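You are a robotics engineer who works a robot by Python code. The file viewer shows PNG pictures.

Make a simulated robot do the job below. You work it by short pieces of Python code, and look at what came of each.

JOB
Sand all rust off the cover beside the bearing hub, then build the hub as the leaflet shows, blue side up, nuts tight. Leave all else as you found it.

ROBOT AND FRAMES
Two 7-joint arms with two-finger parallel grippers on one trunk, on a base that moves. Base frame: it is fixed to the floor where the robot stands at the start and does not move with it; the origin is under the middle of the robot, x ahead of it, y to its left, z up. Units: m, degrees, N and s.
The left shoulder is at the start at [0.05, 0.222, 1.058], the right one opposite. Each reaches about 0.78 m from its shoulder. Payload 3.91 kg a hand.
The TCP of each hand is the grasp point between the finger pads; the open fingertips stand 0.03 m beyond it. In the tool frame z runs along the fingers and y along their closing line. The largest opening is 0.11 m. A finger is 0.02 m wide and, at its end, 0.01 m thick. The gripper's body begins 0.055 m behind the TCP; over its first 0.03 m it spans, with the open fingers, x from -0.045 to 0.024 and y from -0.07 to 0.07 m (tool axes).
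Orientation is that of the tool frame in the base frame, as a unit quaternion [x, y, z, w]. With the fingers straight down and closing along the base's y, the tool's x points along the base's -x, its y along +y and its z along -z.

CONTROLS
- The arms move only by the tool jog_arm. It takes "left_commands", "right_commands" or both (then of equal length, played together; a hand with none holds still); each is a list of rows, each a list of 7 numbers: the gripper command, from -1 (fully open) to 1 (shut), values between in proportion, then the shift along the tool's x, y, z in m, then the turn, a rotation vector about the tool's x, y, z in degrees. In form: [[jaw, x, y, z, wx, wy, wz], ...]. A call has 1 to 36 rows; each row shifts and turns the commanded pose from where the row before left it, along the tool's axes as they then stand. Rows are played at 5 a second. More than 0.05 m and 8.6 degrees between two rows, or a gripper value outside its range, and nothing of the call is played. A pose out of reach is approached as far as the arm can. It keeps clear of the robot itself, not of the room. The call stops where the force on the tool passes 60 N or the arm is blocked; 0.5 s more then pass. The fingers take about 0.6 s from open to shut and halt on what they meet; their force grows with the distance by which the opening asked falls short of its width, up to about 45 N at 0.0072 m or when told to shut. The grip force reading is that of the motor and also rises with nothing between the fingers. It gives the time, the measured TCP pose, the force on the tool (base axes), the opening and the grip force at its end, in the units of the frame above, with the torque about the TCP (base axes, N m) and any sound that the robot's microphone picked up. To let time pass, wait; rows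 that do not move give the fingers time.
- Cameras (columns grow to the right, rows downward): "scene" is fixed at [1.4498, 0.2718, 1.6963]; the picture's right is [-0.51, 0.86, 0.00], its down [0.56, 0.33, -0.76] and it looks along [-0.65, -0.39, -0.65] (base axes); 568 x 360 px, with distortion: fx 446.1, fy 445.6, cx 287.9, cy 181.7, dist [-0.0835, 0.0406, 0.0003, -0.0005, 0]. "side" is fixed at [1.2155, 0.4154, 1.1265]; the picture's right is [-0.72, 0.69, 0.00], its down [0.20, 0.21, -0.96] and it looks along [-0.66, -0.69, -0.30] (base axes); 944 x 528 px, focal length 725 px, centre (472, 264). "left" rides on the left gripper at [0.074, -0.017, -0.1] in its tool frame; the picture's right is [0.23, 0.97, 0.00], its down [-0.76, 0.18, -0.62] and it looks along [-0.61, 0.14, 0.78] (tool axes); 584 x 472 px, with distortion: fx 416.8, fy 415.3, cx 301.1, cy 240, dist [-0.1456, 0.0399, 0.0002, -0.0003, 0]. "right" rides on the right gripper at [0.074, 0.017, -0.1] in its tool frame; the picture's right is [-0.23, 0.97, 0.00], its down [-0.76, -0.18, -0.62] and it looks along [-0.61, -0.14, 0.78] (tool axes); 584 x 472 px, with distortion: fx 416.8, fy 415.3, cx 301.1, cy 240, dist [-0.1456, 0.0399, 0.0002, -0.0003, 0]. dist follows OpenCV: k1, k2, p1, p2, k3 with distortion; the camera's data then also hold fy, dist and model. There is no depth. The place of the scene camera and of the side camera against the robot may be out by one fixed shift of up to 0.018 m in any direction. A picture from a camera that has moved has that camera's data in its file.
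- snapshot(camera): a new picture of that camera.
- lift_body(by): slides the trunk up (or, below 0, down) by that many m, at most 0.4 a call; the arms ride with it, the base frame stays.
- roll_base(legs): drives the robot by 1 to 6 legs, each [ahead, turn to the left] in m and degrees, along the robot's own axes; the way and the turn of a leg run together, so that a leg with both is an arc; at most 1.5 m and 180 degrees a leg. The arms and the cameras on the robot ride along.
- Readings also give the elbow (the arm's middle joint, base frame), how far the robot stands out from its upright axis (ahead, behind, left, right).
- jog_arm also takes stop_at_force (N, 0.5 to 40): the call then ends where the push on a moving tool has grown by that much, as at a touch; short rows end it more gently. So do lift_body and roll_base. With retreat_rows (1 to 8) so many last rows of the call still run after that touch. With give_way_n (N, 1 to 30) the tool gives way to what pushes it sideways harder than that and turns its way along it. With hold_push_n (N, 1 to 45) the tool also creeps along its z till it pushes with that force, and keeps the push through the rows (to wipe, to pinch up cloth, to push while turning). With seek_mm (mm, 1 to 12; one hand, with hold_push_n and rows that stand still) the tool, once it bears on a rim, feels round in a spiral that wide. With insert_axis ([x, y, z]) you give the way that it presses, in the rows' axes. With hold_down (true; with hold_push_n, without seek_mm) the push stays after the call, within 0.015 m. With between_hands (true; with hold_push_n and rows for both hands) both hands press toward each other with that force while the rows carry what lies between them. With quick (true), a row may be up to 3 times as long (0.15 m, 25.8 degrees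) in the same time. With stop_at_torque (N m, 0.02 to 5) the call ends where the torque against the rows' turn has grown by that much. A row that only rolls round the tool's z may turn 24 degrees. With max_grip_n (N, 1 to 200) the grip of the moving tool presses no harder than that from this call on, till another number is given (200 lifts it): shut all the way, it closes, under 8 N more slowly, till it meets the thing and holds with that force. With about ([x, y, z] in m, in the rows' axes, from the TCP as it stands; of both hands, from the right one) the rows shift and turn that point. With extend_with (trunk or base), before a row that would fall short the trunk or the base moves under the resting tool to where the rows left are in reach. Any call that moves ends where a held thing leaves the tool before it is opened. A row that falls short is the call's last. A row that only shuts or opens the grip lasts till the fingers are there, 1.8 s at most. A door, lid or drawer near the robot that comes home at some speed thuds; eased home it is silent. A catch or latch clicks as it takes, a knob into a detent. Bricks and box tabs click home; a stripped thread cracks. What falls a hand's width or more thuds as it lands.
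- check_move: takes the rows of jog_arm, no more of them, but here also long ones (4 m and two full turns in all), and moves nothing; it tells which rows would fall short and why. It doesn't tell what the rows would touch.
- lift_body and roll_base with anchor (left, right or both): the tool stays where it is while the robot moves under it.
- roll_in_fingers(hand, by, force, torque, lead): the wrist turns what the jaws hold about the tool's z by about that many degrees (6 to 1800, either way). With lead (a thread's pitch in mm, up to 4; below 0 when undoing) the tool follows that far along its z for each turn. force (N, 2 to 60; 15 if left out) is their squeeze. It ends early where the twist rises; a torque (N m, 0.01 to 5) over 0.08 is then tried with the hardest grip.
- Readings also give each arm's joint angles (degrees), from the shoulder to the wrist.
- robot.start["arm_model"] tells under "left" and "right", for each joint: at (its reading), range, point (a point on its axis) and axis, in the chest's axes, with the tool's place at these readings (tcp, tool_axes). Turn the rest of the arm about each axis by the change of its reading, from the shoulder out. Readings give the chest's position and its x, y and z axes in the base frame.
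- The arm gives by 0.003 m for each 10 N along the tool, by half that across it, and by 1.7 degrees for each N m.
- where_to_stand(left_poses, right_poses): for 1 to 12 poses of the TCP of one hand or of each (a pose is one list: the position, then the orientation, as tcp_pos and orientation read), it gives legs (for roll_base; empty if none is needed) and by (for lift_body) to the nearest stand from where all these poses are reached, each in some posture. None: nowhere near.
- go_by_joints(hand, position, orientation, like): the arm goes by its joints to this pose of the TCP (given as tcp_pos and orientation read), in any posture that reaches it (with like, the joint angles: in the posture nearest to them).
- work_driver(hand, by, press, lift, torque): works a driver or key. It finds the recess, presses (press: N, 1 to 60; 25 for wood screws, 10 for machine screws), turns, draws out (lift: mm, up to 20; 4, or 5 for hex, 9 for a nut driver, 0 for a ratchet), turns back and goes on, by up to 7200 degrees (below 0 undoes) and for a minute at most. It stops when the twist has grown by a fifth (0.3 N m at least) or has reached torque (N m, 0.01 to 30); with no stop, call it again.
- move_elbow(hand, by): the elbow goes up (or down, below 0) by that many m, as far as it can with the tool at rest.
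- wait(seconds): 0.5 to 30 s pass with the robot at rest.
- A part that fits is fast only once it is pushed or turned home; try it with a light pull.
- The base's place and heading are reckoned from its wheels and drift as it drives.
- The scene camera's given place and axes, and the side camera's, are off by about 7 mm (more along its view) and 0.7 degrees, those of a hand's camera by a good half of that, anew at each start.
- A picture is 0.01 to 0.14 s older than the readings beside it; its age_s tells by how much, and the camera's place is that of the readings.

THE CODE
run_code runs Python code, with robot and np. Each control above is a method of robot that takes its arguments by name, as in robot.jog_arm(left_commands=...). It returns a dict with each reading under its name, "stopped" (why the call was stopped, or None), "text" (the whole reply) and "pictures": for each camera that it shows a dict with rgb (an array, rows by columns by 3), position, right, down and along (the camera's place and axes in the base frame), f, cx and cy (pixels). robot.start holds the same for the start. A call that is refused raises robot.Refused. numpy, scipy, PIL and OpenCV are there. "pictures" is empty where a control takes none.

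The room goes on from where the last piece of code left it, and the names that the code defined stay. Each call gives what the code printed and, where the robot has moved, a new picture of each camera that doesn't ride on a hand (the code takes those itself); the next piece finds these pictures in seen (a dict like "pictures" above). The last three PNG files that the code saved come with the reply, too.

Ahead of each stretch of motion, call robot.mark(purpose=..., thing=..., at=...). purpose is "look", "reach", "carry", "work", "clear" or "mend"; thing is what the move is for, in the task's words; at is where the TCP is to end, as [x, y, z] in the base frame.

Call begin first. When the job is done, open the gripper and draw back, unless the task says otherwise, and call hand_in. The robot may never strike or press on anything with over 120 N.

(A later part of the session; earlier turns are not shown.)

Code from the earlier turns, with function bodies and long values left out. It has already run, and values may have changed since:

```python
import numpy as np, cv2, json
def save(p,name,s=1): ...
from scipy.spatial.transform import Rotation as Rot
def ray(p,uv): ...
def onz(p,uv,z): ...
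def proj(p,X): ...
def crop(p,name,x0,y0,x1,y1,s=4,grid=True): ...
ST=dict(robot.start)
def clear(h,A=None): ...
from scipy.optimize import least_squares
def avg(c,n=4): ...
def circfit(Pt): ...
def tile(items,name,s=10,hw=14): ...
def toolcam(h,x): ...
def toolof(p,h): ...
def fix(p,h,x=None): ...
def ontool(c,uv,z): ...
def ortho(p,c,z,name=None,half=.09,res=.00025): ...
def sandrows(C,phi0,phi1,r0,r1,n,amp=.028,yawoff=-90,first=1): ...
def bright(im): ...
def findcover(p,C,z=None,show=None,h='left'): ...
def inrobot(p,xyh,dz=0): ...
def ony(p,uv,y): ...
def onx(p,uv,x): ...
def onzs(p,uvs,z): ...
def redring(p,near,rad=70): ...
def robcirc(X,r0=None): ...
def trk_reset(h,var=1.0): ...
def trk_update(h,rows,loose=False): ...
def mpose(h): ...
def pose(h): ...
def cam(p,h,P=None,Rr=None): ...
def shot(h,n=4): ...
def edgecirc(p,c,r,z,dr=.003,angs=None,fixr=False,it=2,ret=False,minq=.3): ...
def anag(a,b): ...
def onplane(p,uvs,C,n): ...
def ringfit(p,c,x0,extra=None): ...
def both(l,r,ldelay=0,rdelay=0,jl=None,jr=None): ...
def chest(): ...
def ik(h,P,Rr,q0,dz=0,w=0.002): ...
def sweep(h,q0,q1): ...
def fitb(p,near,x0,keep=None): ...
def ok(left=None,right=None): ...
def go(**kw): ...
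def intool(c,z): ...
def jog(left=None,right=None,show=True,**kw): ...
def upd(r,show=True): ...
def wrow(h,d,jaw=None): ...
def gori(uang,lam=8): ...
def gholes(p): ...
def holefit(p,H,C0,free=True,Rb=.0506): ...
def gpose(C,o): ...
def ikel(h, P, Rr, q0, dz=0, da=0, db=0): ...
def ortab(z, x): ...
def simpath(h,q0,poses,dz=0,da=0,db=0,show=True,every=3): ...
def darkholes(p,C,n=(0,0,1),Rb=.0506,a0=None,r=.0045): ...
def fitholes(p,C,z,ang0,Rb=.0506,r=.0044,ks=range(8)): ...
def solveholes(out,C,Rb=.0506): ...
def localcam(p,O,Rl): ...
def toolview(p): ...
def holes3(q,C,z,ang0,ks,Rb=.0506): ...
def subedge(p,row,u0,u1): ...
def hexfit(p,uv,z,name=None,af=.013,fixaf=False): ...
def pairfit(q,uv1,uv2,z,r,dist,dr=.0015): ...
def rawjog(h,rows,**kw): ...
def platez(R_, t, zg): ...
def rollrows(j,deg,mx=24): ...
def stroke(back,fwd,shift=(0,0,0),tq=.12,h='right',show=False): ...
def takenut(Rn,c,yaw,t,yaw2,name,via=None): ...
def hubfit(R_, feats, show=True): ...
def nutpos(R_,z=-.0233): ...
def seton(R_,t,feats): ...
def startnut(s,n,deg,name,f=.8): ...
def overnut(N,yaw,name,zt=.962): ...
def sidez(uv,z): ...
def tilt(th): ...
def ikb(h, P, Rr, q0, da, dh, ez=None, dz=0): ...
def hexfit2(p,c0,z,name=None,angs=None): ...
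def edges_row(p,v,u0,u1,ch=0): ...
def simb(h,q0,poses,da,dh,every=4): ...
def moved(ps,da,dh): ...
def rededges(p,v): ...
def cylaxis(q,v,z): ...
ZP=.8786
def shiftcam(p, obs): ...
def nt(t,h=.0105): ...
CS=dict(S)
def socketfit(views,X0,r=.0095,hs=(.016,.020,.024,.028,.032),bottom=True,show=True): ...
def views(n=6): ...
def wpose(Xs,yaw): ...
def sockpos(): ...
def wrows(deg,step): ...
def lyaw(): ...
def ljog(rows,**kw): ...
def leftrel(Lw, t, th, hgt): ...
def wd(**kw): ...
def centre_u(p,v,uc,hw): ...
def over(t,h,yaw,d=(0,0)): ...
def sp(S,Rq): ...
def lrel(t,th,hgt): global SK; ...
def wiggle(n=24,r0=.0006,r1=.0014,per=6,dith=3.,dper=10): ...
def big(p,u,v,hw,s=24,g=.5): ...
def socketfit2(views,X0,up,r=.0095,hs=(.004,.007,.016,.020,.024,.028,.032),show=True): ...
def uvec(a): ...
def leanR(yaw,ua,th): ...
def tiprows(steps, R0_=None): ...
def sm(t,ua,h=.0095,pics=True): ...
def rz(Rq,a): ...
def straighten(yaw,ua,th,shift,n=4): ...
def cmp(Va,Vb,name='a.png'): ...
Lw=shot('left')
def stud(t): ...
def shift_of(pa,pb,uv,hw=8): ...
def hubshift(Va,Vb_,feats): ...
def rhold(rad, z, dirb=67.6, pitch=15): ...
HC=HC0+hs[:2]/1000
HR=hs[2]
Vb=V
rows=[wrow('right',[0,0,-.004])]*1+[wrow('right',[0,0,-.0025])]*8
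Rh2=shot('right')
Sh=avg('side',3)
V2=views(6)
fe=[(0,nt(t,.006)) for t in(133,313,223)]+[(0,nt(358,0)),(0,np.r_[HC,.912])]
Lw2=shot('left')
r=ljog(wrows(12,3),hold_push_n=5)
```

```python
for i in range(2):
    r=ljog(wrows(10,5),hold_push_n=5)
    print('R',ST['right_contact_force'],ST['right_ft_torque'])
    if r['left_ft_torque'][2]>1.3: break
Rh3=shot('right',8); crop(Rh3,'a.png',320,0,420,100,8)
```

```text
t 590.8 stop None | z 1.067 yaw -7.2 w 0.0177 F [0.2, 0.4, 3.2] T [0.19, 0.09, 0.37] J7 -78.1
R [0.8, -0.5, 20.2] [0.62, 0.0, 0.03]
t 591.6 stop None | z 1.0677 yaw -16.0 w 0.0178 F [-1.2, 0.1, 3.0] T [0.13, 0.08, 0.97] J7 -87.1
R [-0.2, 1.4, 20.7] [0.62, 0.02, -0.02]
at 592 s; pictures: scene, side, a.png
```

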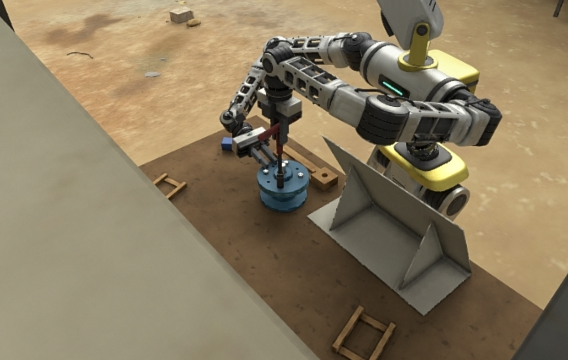

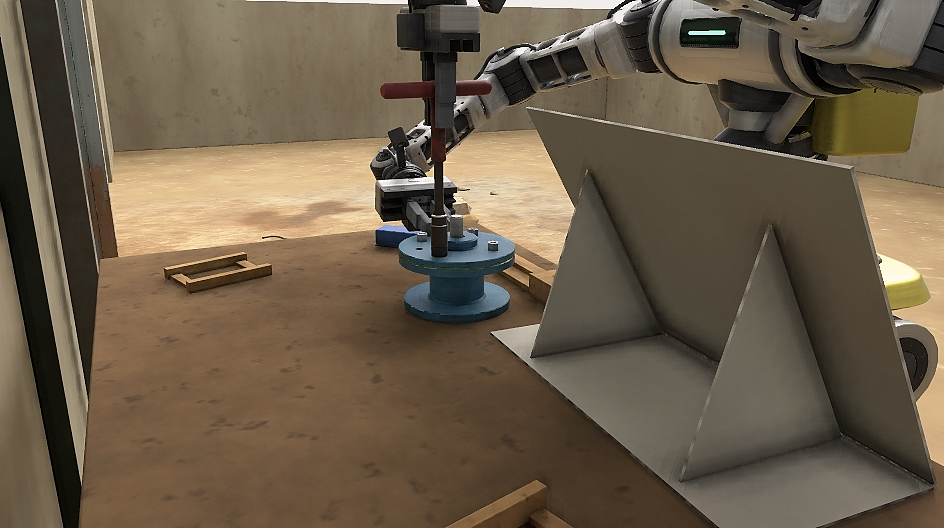

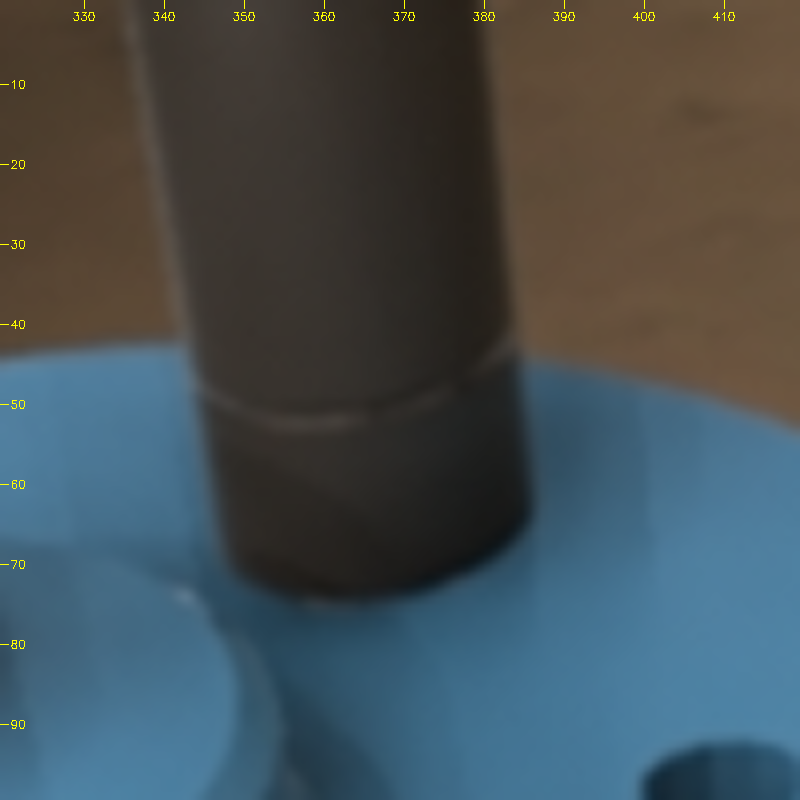

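```python
for i in range(5):
    r=robot.wait(seconds=.5); upd(r,False); print(r['time'],lyaw(),r['left_gripper_width'],r['left_contact_force'],r['left_ft_torque'],r['left_tcp_pos'],r['right_contact_force'])
print(r['text'])
```

```text
592.1 -16.6 0.0178 [-0.9, 0.4, 2.5] [0.15, 0.05, 0.67] [0.639, -0.2296, 1.0677] [0.4, -0.6, 20.2]
592.6 -17.0 0.0178 [-0.5, 0.4, 3.4] [0.09, 0.06, 0.52] [0.6389, -0.2296, 1.0677] [-0.2, 0.1, 19.8]
593.1 -17.1 0.0178 [-0.1, -0.2, 3.2] [0.12, 0.04, 0.45] [0.639, -0.2296, 1.0676] [0.0, 0.4, 20.1]
593.6 -17.1 0.0178 [-0.1, -0.3, 2.7] [0.11, 0.02, 0.41] [0.639, -0.2296, 1.0676] [0.4, 0.3, 19.9]
594.1 -17.2 0.0177 [0.1, -0.2, 3.1] [0.17, 0.04, 0.38] [0.6391, -0.2295, 1.0676] [-0.4, 0.0, 20.5]
time: 594.1
left_tcp_pos: [0.6391, -0.2295, 1.0676]
left_orientation: [0.15, 0.989, -0.001, -0.001]
left_contact_force: [0.1, -0.2, 3.1]
left_mean force: [-0.24, 0.34, 2.97]
left_ft_torque: [0.17, 0.04, 0.38]
left_gripper_width: 0.0177
left_grasp_force: 45.1
left_joint angles: [106.7, 0.4, -89.0, 78.7, -73.7, 94.2, -88.3]
left_elbow: [0.7121, 0.0494, 1.2288]
right_tcp_pos: [0.5654, -0.3231, 0.8963]
right_orientation: [0.64, 0.431, 0.529, -0.352]
right_contact_force: [-0.4, 0.0, 20.5]
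right_mean force: [-0.46, -0.18, 20.24]
right_ft_torque: [0.6, 0.01, -0.03]
right_gripper_width: 0.0208
right_grasp_force: 0.0
right_joint angles: [62.3, 63.2, -93.3, 88.0, -12.9, 66.4, -116.3]
right_elbow: [0.2466, -0.4698, 1.0712]
trunk travel left (down, up): [-0.386, 0.096]
robot x, y, heading: [0.3231, 0.0384, -30.0]
stands out: [0.463, 0.293, 0.293, 0.538]
chest position: [0.3224, 0.0393, 1.1442]
chest axes: [[0.867, -0.4983, 0.0015], [0.4984, 0.867, -0.0005], [-0.001, 0.0012, 1.0]]
stops so far: 1
at 594 s; pictures: scene, side
```

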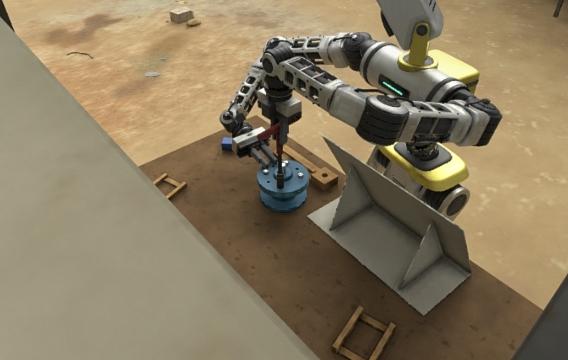

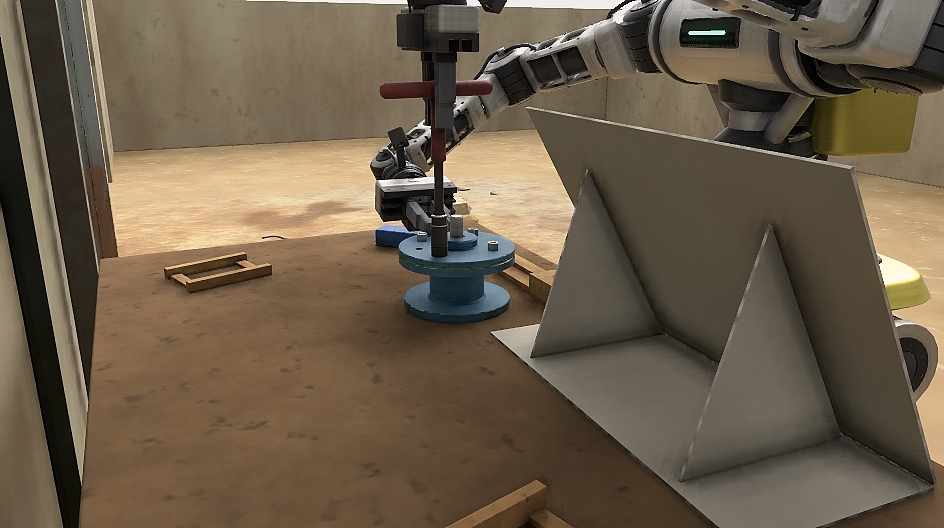

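```python
robot.mark(purpose='look',thing='nut under the socket',at=[0.639,-0.2296,1.075])
trk_reset('left')
r=ljog([[1,0,0,-.0015,0,0,-2]]+[[1,0,0,-.002,0,0,0]]*4,stop_at_force=18)
Rh4=shot('right',12); Sh=avg('side',8)
crop(bright(Rh4['rgb']),'a.png',330,20,410,90,12); crop(bright(Sh['rgb']),'b.png',420,225,460,265,18)
```

```text
t 595.6 stop None | z 1.0721 yaw -15.9 w 0.0172 F [0.0, 2.0, -7.6] T [0.26, -0.1, 0.04] J7 -87.0
at 596 s; pictures: scene, side, a.png, b.png
```

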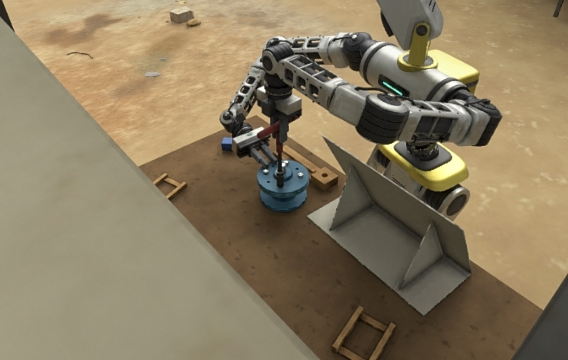

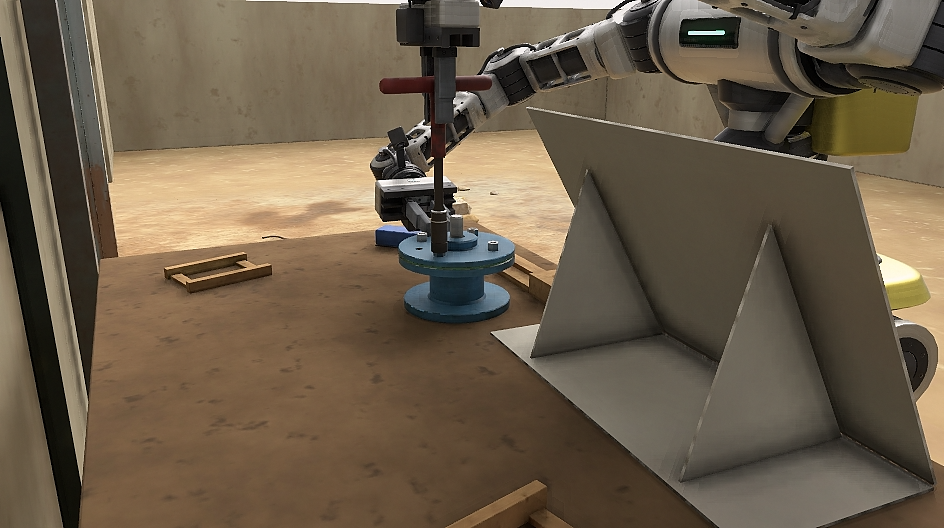

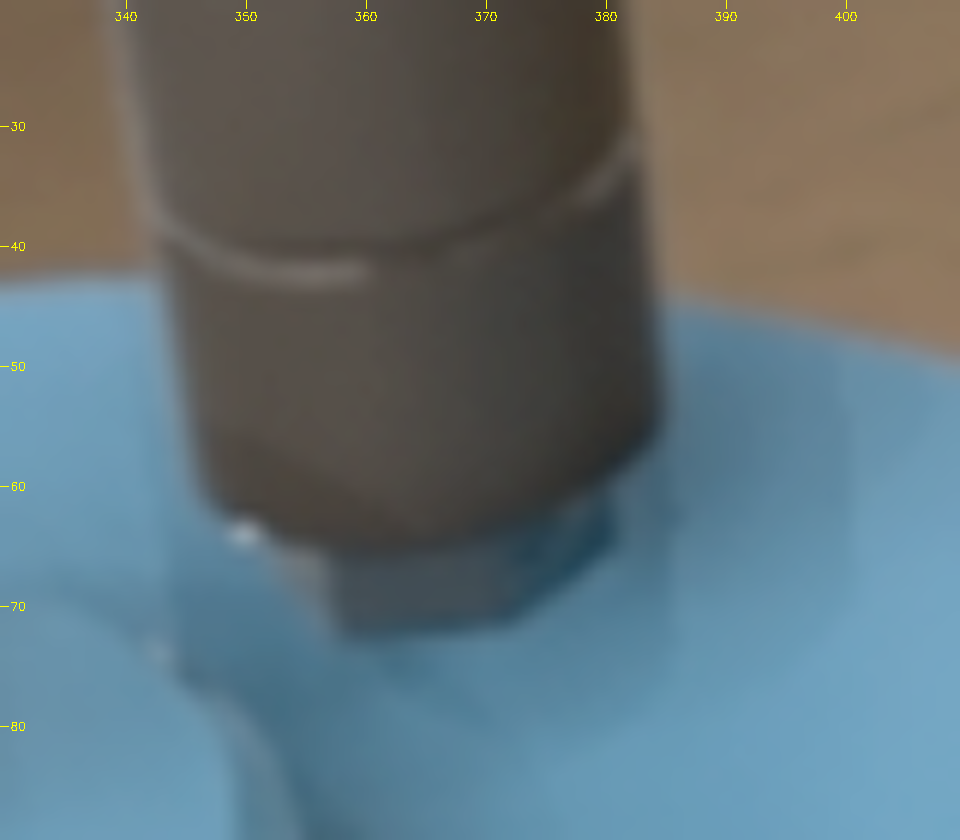

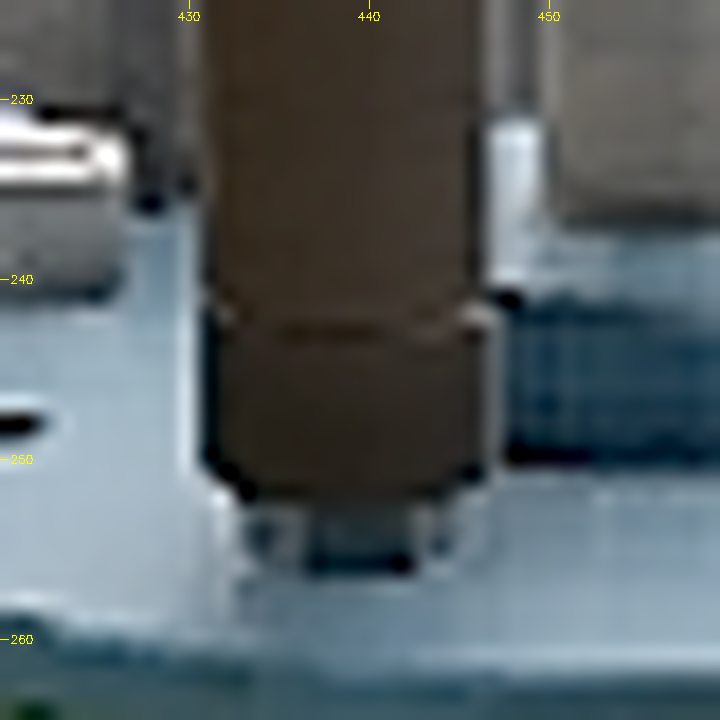

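```python
c=[onz(Rh4,uv,ZP) for uv in[(357.5,72.3),(371.8,71.5),(380.8,65)]]
print(np.round(c,4),[ (round(np.degrees(np.arctan2(*(c[i+1]-c[i])[1::-1]))+90,1)%60,round(np.linalg.norm(c[i+1]-c[i])*1000,1)) for i in range(2)])
print(np.degrees(np.arctan2(*(np.array(Rh4['position'])[:2]-stud(43))[::-1])),np.degrees(np.arctan2(*(np.array(CS['position'])[:2]-stud(43))[::-1])))
im=cv2.resize(np.asarray(Rh4['rgb'])[0:300,130:500],None,fx=4,fy=4,interpolation=cv2.INTER_CUBIC).copy()
for X in [nt(t,.0114) for t in(133,223,313)]+[nt(t,0) for t in(178,268,358)]+[np.r_[HC,.9185]]:
    u,v=proj(Rh4,X)[0]; cv2.circle(im,(int((u-130+.5)*4),int((v+.5)*4)),3,(255,0,0),-1); print(round(u,1),round(v,1))
save(im,'a.png')
```

```text
[[ 0.6286 -0.239   0.8786]
 [ 0.634  -0.2433  0.8786]
 [ 0.6404 -0.2412  0.8786]] [(np.float64(51.0), np.float64(6.9)), (np.float64(48.5), np.float64(6.7))]
-118.23437863846834 48.99000727106559
225.0 66.1
205.2 155.0
392.4 118.6
195.4 131.6
303.2 185.7
413.7 87.6
277.8 23.6
at 596 s; pictures: a.png
```

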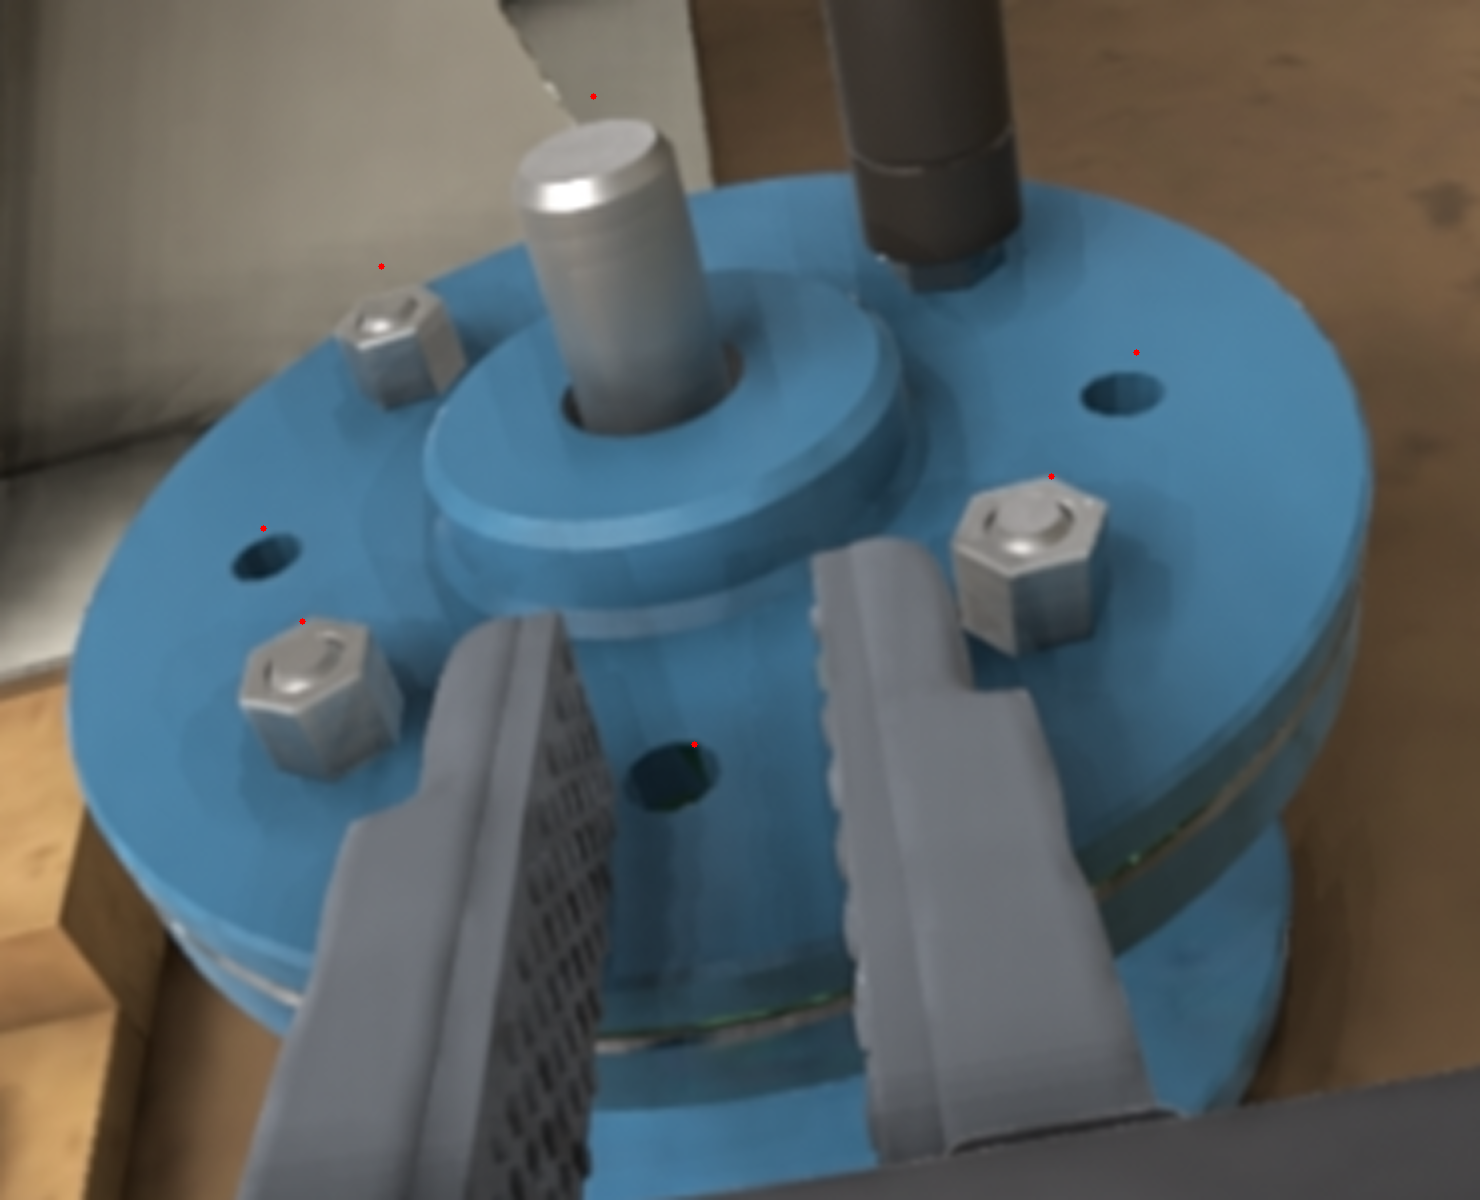

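```python
robot.mark(purpose='work',thing='tighten the nut',at=[0.639,-0.2296,1.072])
r=ljog([[1,0,0,.0015,0,0,4]]+wrows(12,4))
Rh5=shot('right',12); Sh=avg('side',8)
def pair(pa,pb,box,s,name):
    x0,y0,x1,y1=box; save(np.hstack([cv2.resize(bright(np.asarray(p['rgb']))[y0:y1,x0:x1],None,fx=s,fy=s,interpolation=cv2.INTER_CUBIC) for p in(pa,pb)]),name)
pair(Rh4,Rh5,(335,25,400,85),12,'a.png'); crop(bright(Sh['rgb']),'b.png',420,225,460,265,18)
```

```text
t 596.7 stop None | z 1.0723 yaw -31.2 w 0.0172 F [-0.1, 1.8, -5.6] T [0.24, -0.05, 0.36] J7 -102.0
at 597 s; pictures: scene, side, a.png, b.png
```

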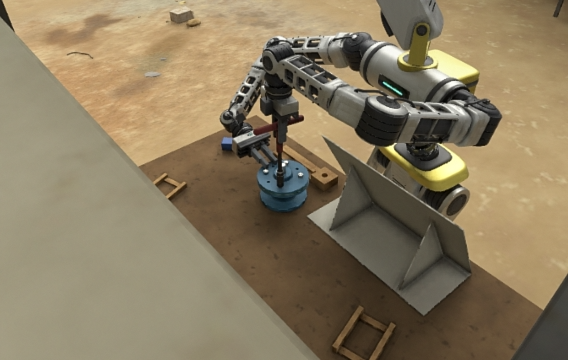

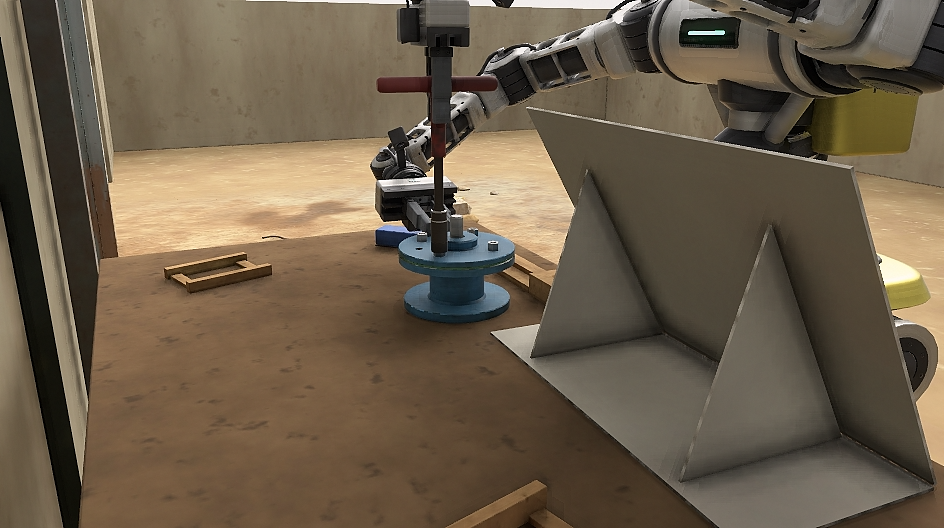

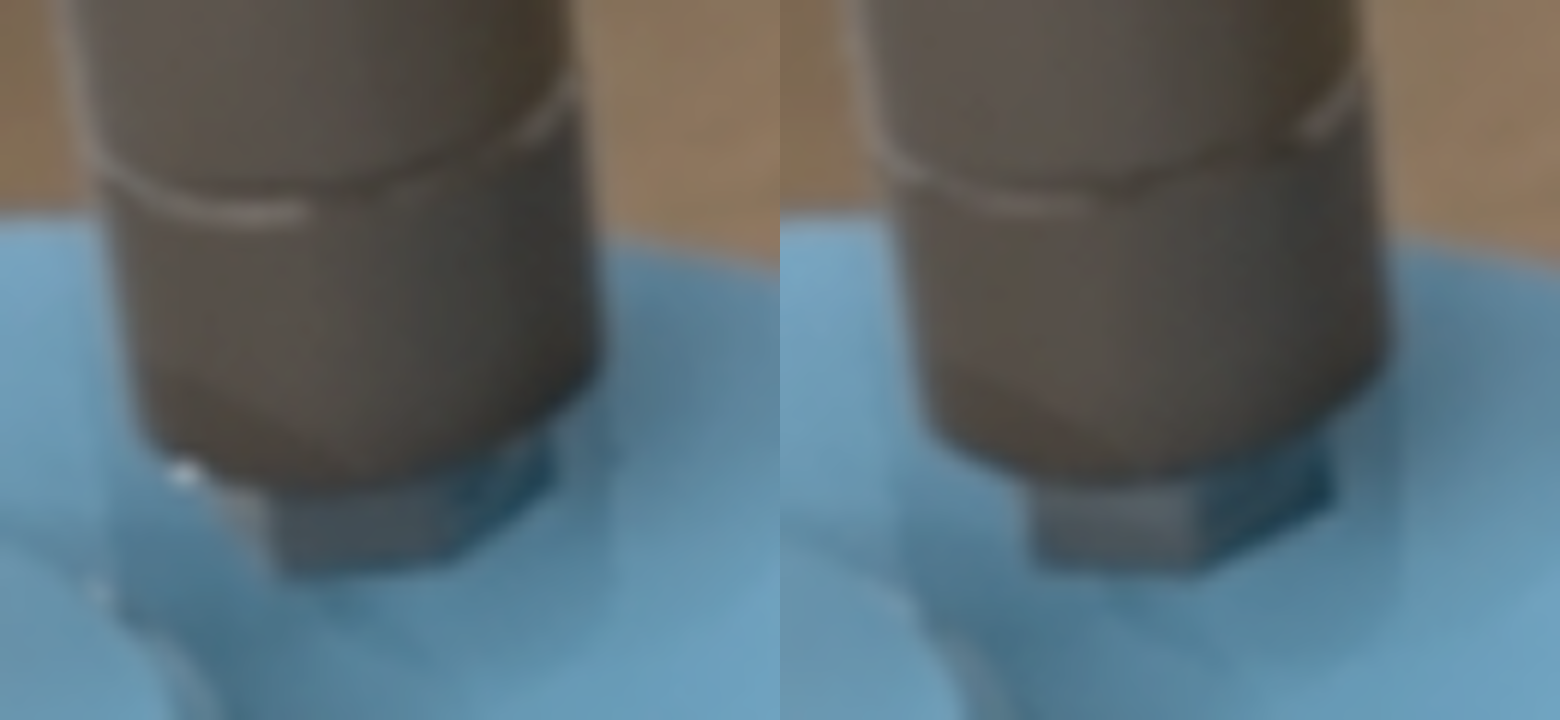

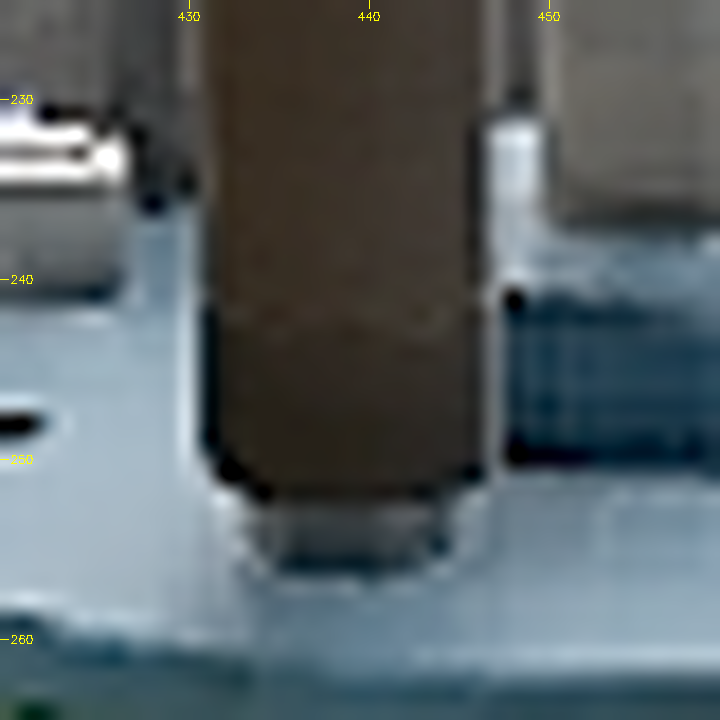

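```python
r=ljog(wrows(30,5),stop_at_torque=.9)
Rh6=shot('right',12); print('R',ST['right_contact_force'],ST['right_ft_torque'])
pair(Rh5,Rh6,(335,25,400,85),12,'a.png')
```

```text
t 598.3 stop None | z 1.0729 yaw -61.4 w 0.0177 F [0.2, 0.5, -5.0] T [0.17, -0.03, 0.41] J7 -131.3
R [0.4, -0.6, 20.7] [0.61, 0.04, -0.01]
at 598 s; pictures: scene, side, a.png
```

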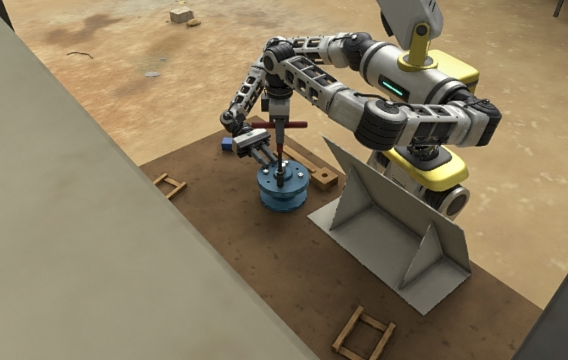

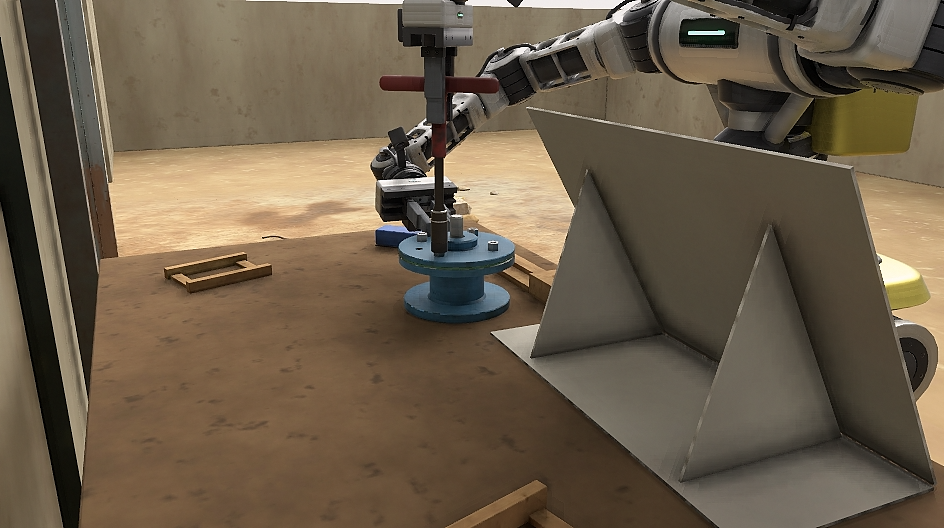

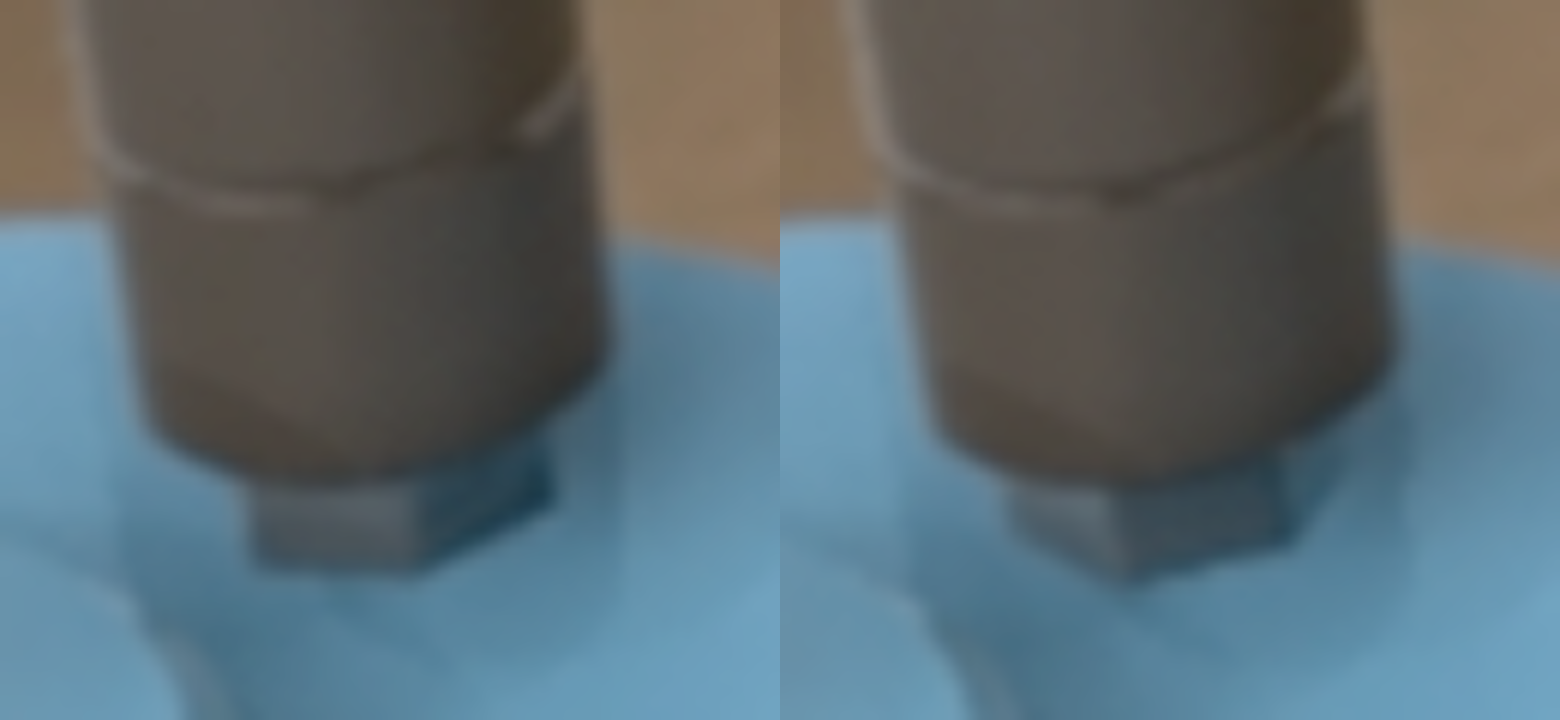

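```python
print(clear('left'))
r=ljog(wrows(35,5),stop_at_torque=.9)
print(clear('left'),[l for l in r['text'].split('\n') if 'allow' in l or 'reach' in l])
Rh7=shot('right',12); pair(Rh6,Rh7,(335,25,400,85),12,'a.png')
```

```text
[0.14, 0.167, 0.106]
STOP: stopped in row 7 (left hand): the torque grew by the amount asked; the commanded pose is now the measured one
t 600.3 stop stopped in row 7 (left hand): the torque grew by the amount asked; the commanded pose is now the measured one | z 1.0728 yaw -87.9 w 0.0201 F [0.2, 0.3, -2.0] T [0.04, 0.04, 0.82] J7 -157.8
[0.134, 0.162, 0.11] ["left joints allow a turn about the tool's z of: [10.0, -360.0]"]
at 600 s; pictures: scene, side, a.png
```

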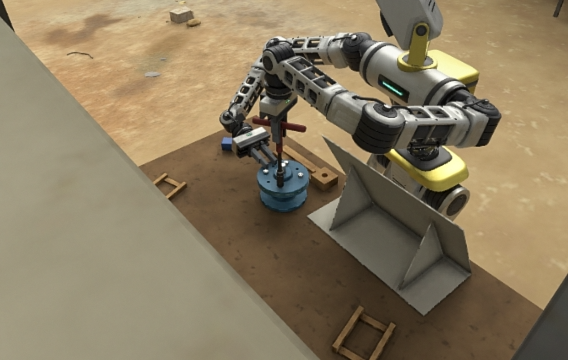

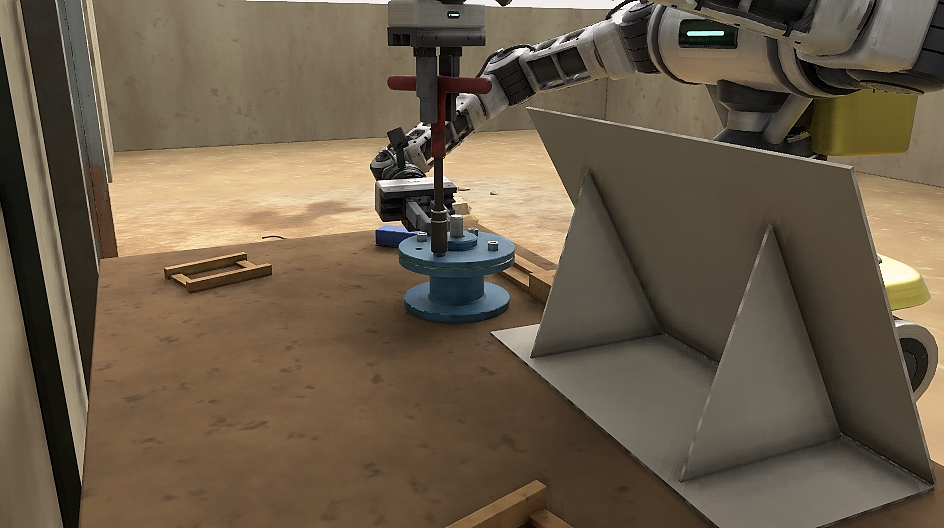

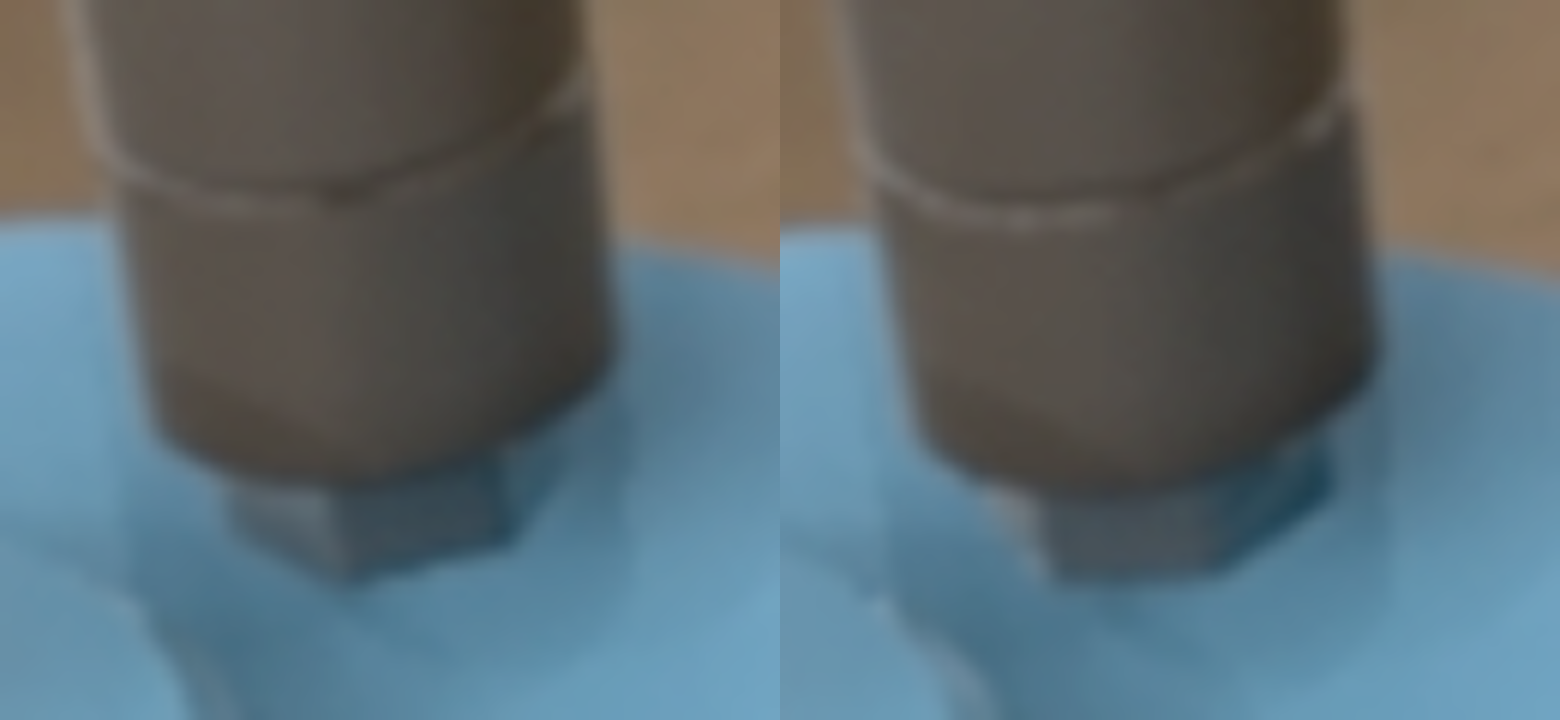

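```python
for i in range(5):
    r=robot.wait(seconds=.8); upd(r,False); print(r['time'],lyaw(),r['left_gripper_width'],r['left_contact_force'],r['left_ft_torque'],r['left_tcp_pos'],[l for l in r['text'].split('\n') if any(w in l for w in('sound','crack','click'))])
Rh8=shot('right',12); pair(Rh7,Rh8,(335,25,400,85),12,'a.png'); pair(Rh4,Rh8,(130,0,500,300),2,'b.png')
```

```text
601.1 -87.9 0.0201 [-0.7, 0.6, -0.4] [-0.01, 0.02, 1.09] [0.6398, -0.2305, 1.0735] []
601.9 -88.1 0.0201 [-0.2, 0.9, 0.3] [0.04, 0.07, 1.07] [0.64, -0.2305, 1.0735] []
602.7 -88.1 0.0201 [-0.6, 1.0, 0.4] [0.0, 0.0, 1.06] [0.6399, -0.2305, 1.0735] []
603.5 -88.1 0.0201 [-1.2, 1.3, 0.9] [0.0, 0.06, 1.05] [0.6399, -0.2305, 1.0734] []
604.3 -88.4 0.0201 [-1.0, 0.7, -1.8] [0.06, 0.03, 1.06] [0.6405, -0.2297, 1.0747] []
at 604 s; pictures: scene, side, a.png, b.png
```

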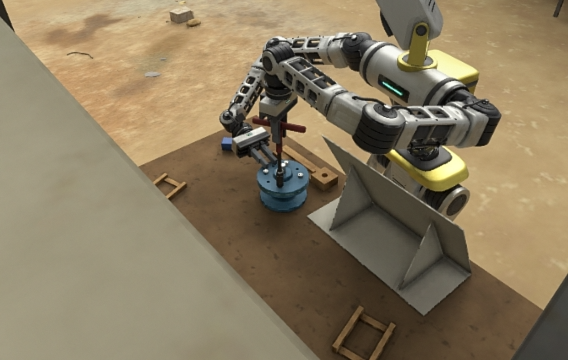

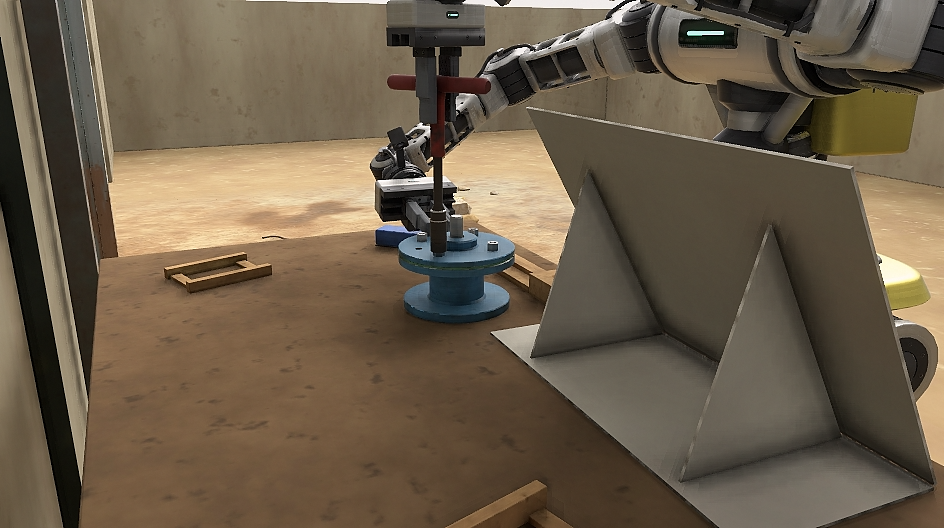

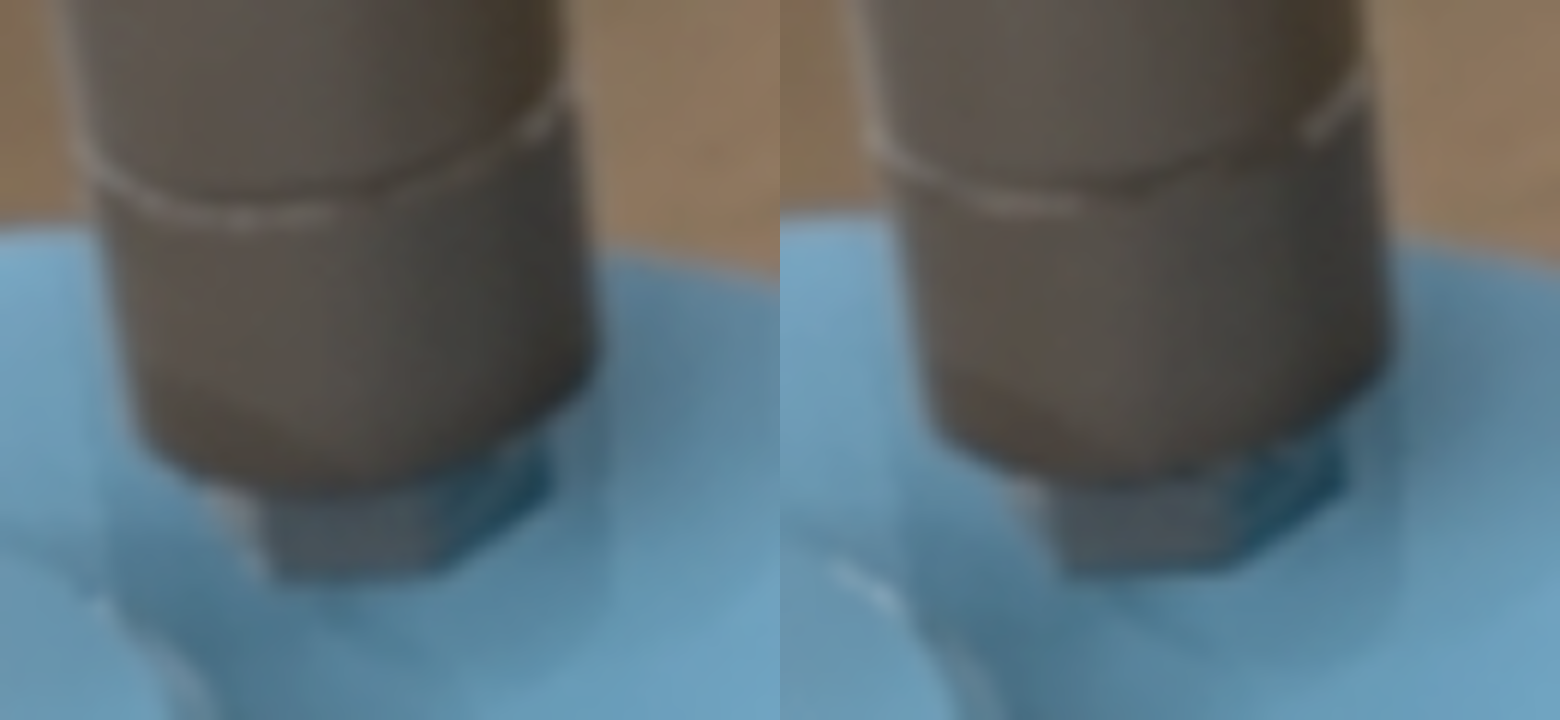

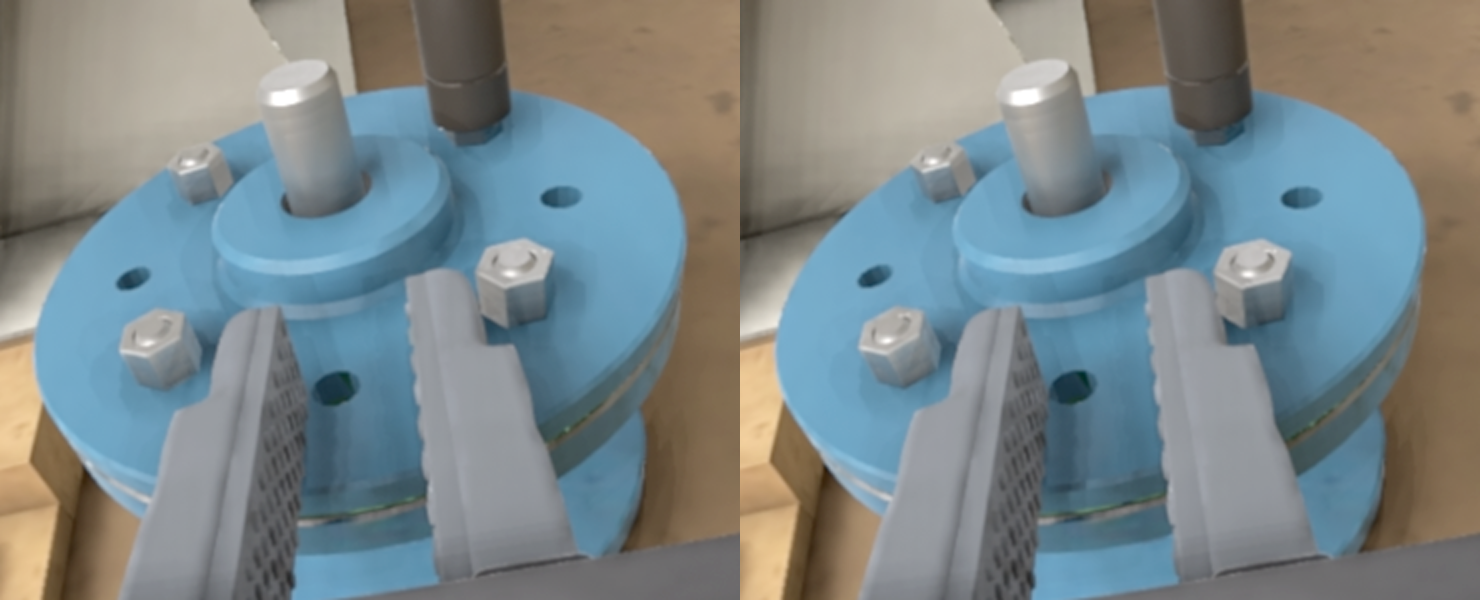

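```python
def setcam(p,x,base_):
    q=dict(p); Rq=Rot.from_rotvec(x[3:]); q['position']=np.array(base_['position'])+x[:3]
    for k in('right','down','along'): q[k]=Rq.apply(base_[k])
    return q
def calibR(p,pix=None,show=True):
    Xs=[nt(t,.0112) for t in(133,223,313)]+[nt(t,0) for t in(178,268,358)]+[np.r_[HC,.9185]]
    q=dict(p)
    if pix is not None:
        s=least_squares(lambda x:(proj(setcam(p,x,p),Xs)-pix).ravel(),np.zeros(6),x_scale=[.001]*3+[.005]*3); q=setcam(p,s.x,p); print('pnp',s.x.round(4),s.fun.round(1))
    for it in range(2):
        E=[]
        for t in(178,268,358):
            c,rr,Pt=edgecirc(q,stud(t),.00455,ZP,dr=.0012,ret=True,it=2); E.append((stud(t),ZP,proj(q,np.c_[Pt,np.full(len(Pt),ZP)]),'h'))
        c,rr,Pt=edgecirc(q,HC,.0725,ZP,dr=.002,angs=np.r_[-15:45:1.5,150:200:1.5],ret=True,it=2); E.append((HC,ZP,proj(q,np.c_[Pt,np.full(len(Pt),ZP)]),'r'))
        rays=[np.array([ray(q,uv) for uv in e[2]]) for e in E]; q0=q
        def f(x):
            o=np.array(q0['position'])+x[:3]; Rq=Rot.from_rotvec(x[3:6]); out=[]
            for (c,z,uv,k),d in zip(E,rays):
                d=Rq.apply(d); X=o+d*((z-o[2])/d[:,2])[:,None]; out+=list((np.linalg.norm(X[:,:2]-c,axis=1)-(x[6] if k=='h' else x[7]))*1000*(1 if k=='h' else .4))
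            if pix is not None: out+=list((proj(setcam(q0,x[:6],q0),Xs)-pix)[[0,1,2,6]].ravel()*1.5)
            return np.array(out+list(x[:3]*300))
        s=least_squares(f,np.r_[np.zeros(6),.00455,.0725],loss='soft_l1',f_scale=.2,x_scale=[.001]*3+[.005]*3+[.001]*2); q=setcam(q0,s.x[:6],q0)
    if show: print('edge fit',s.x.round(4),np.sqrt((s.fun**2).mean()).round(2))
    return q
V2=views(6); hs=hubshift(Vb,V2,[(0,nt(t,.006)) for t in(133,313,223)]+[(0,nt(358,0)),(0,np.r_[HC,.912])])
pix0=np.array([(387,306),(306,655),(1030,513),(266,557),(672,777),(1122,394),(592,149)])/4-.5+[130,0]
pix=np.array([uv+shift_of(Rh4,Rh8,np.maximum(uv,14),9) for uv in pix0]); print((pix-pix0).round(1))
CR=calibR(Rh8,pix)
im=cv2.resize(np.asarray(Rh8['rgb'])[0:300,130:500],None,fx=4,fy=4,interpolation=cv2.INTER_CUBIC).copy()
for X in [nt(t,.0114) for t in(133,223,313)]+[nt(t,0) for t in(178,268,358)]+[np.r_[HC,.9185]]:
    u,v=proj(CR,X)[0]; cv2.circle(im,(int((u-130+.5)*4),int((v+.5)*4)),3,(255,0,0),-1)
for t,fl in((133,11),(223,38),(313,14),(43,51.2)):
    for h in(0,.0095):
        for k in range(6):
            u,v=proj(CR,nt(t,h)+uvec(fl+HR+30+60*k)*.0075)[0]; cv2.circle(im,(int((u-130+.5)*4),int((v+.5)*4)),2,(255,255,0) if h else (0,255,0),-1)
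save(im,'a.png')
```

```text
hub shift mm, deg [ 0.29  0.07 -0.42] res [ 0.   0.1 -0.  -0.   0.  -0.   0.2  0.  -0.3 -0. ]
[[ 1.4 -0.9]
 [-0.3 -1.3]
 [-1.   0.3]
 [ 0.8 -1.2]
 [-1.4 -0.4]
 [ 0.2  0.3]
 [ 0.2 -0.2]]
pnp [ 0.0043 -0.0053  0.0022  0.0189 -0.0069  0.0247] [ 0.4  0.1 -1.  -0.3 -0.5  1.3  0.6  0.5  1.6 -0.6 -0.4  0.1 -0.8 -1.1]
edge fit [ 0.     -0.     -0.      0.0002  0.0001  0.0001  0.0045  0.0745] 0.33
at 604 s; pictures: a.png
```

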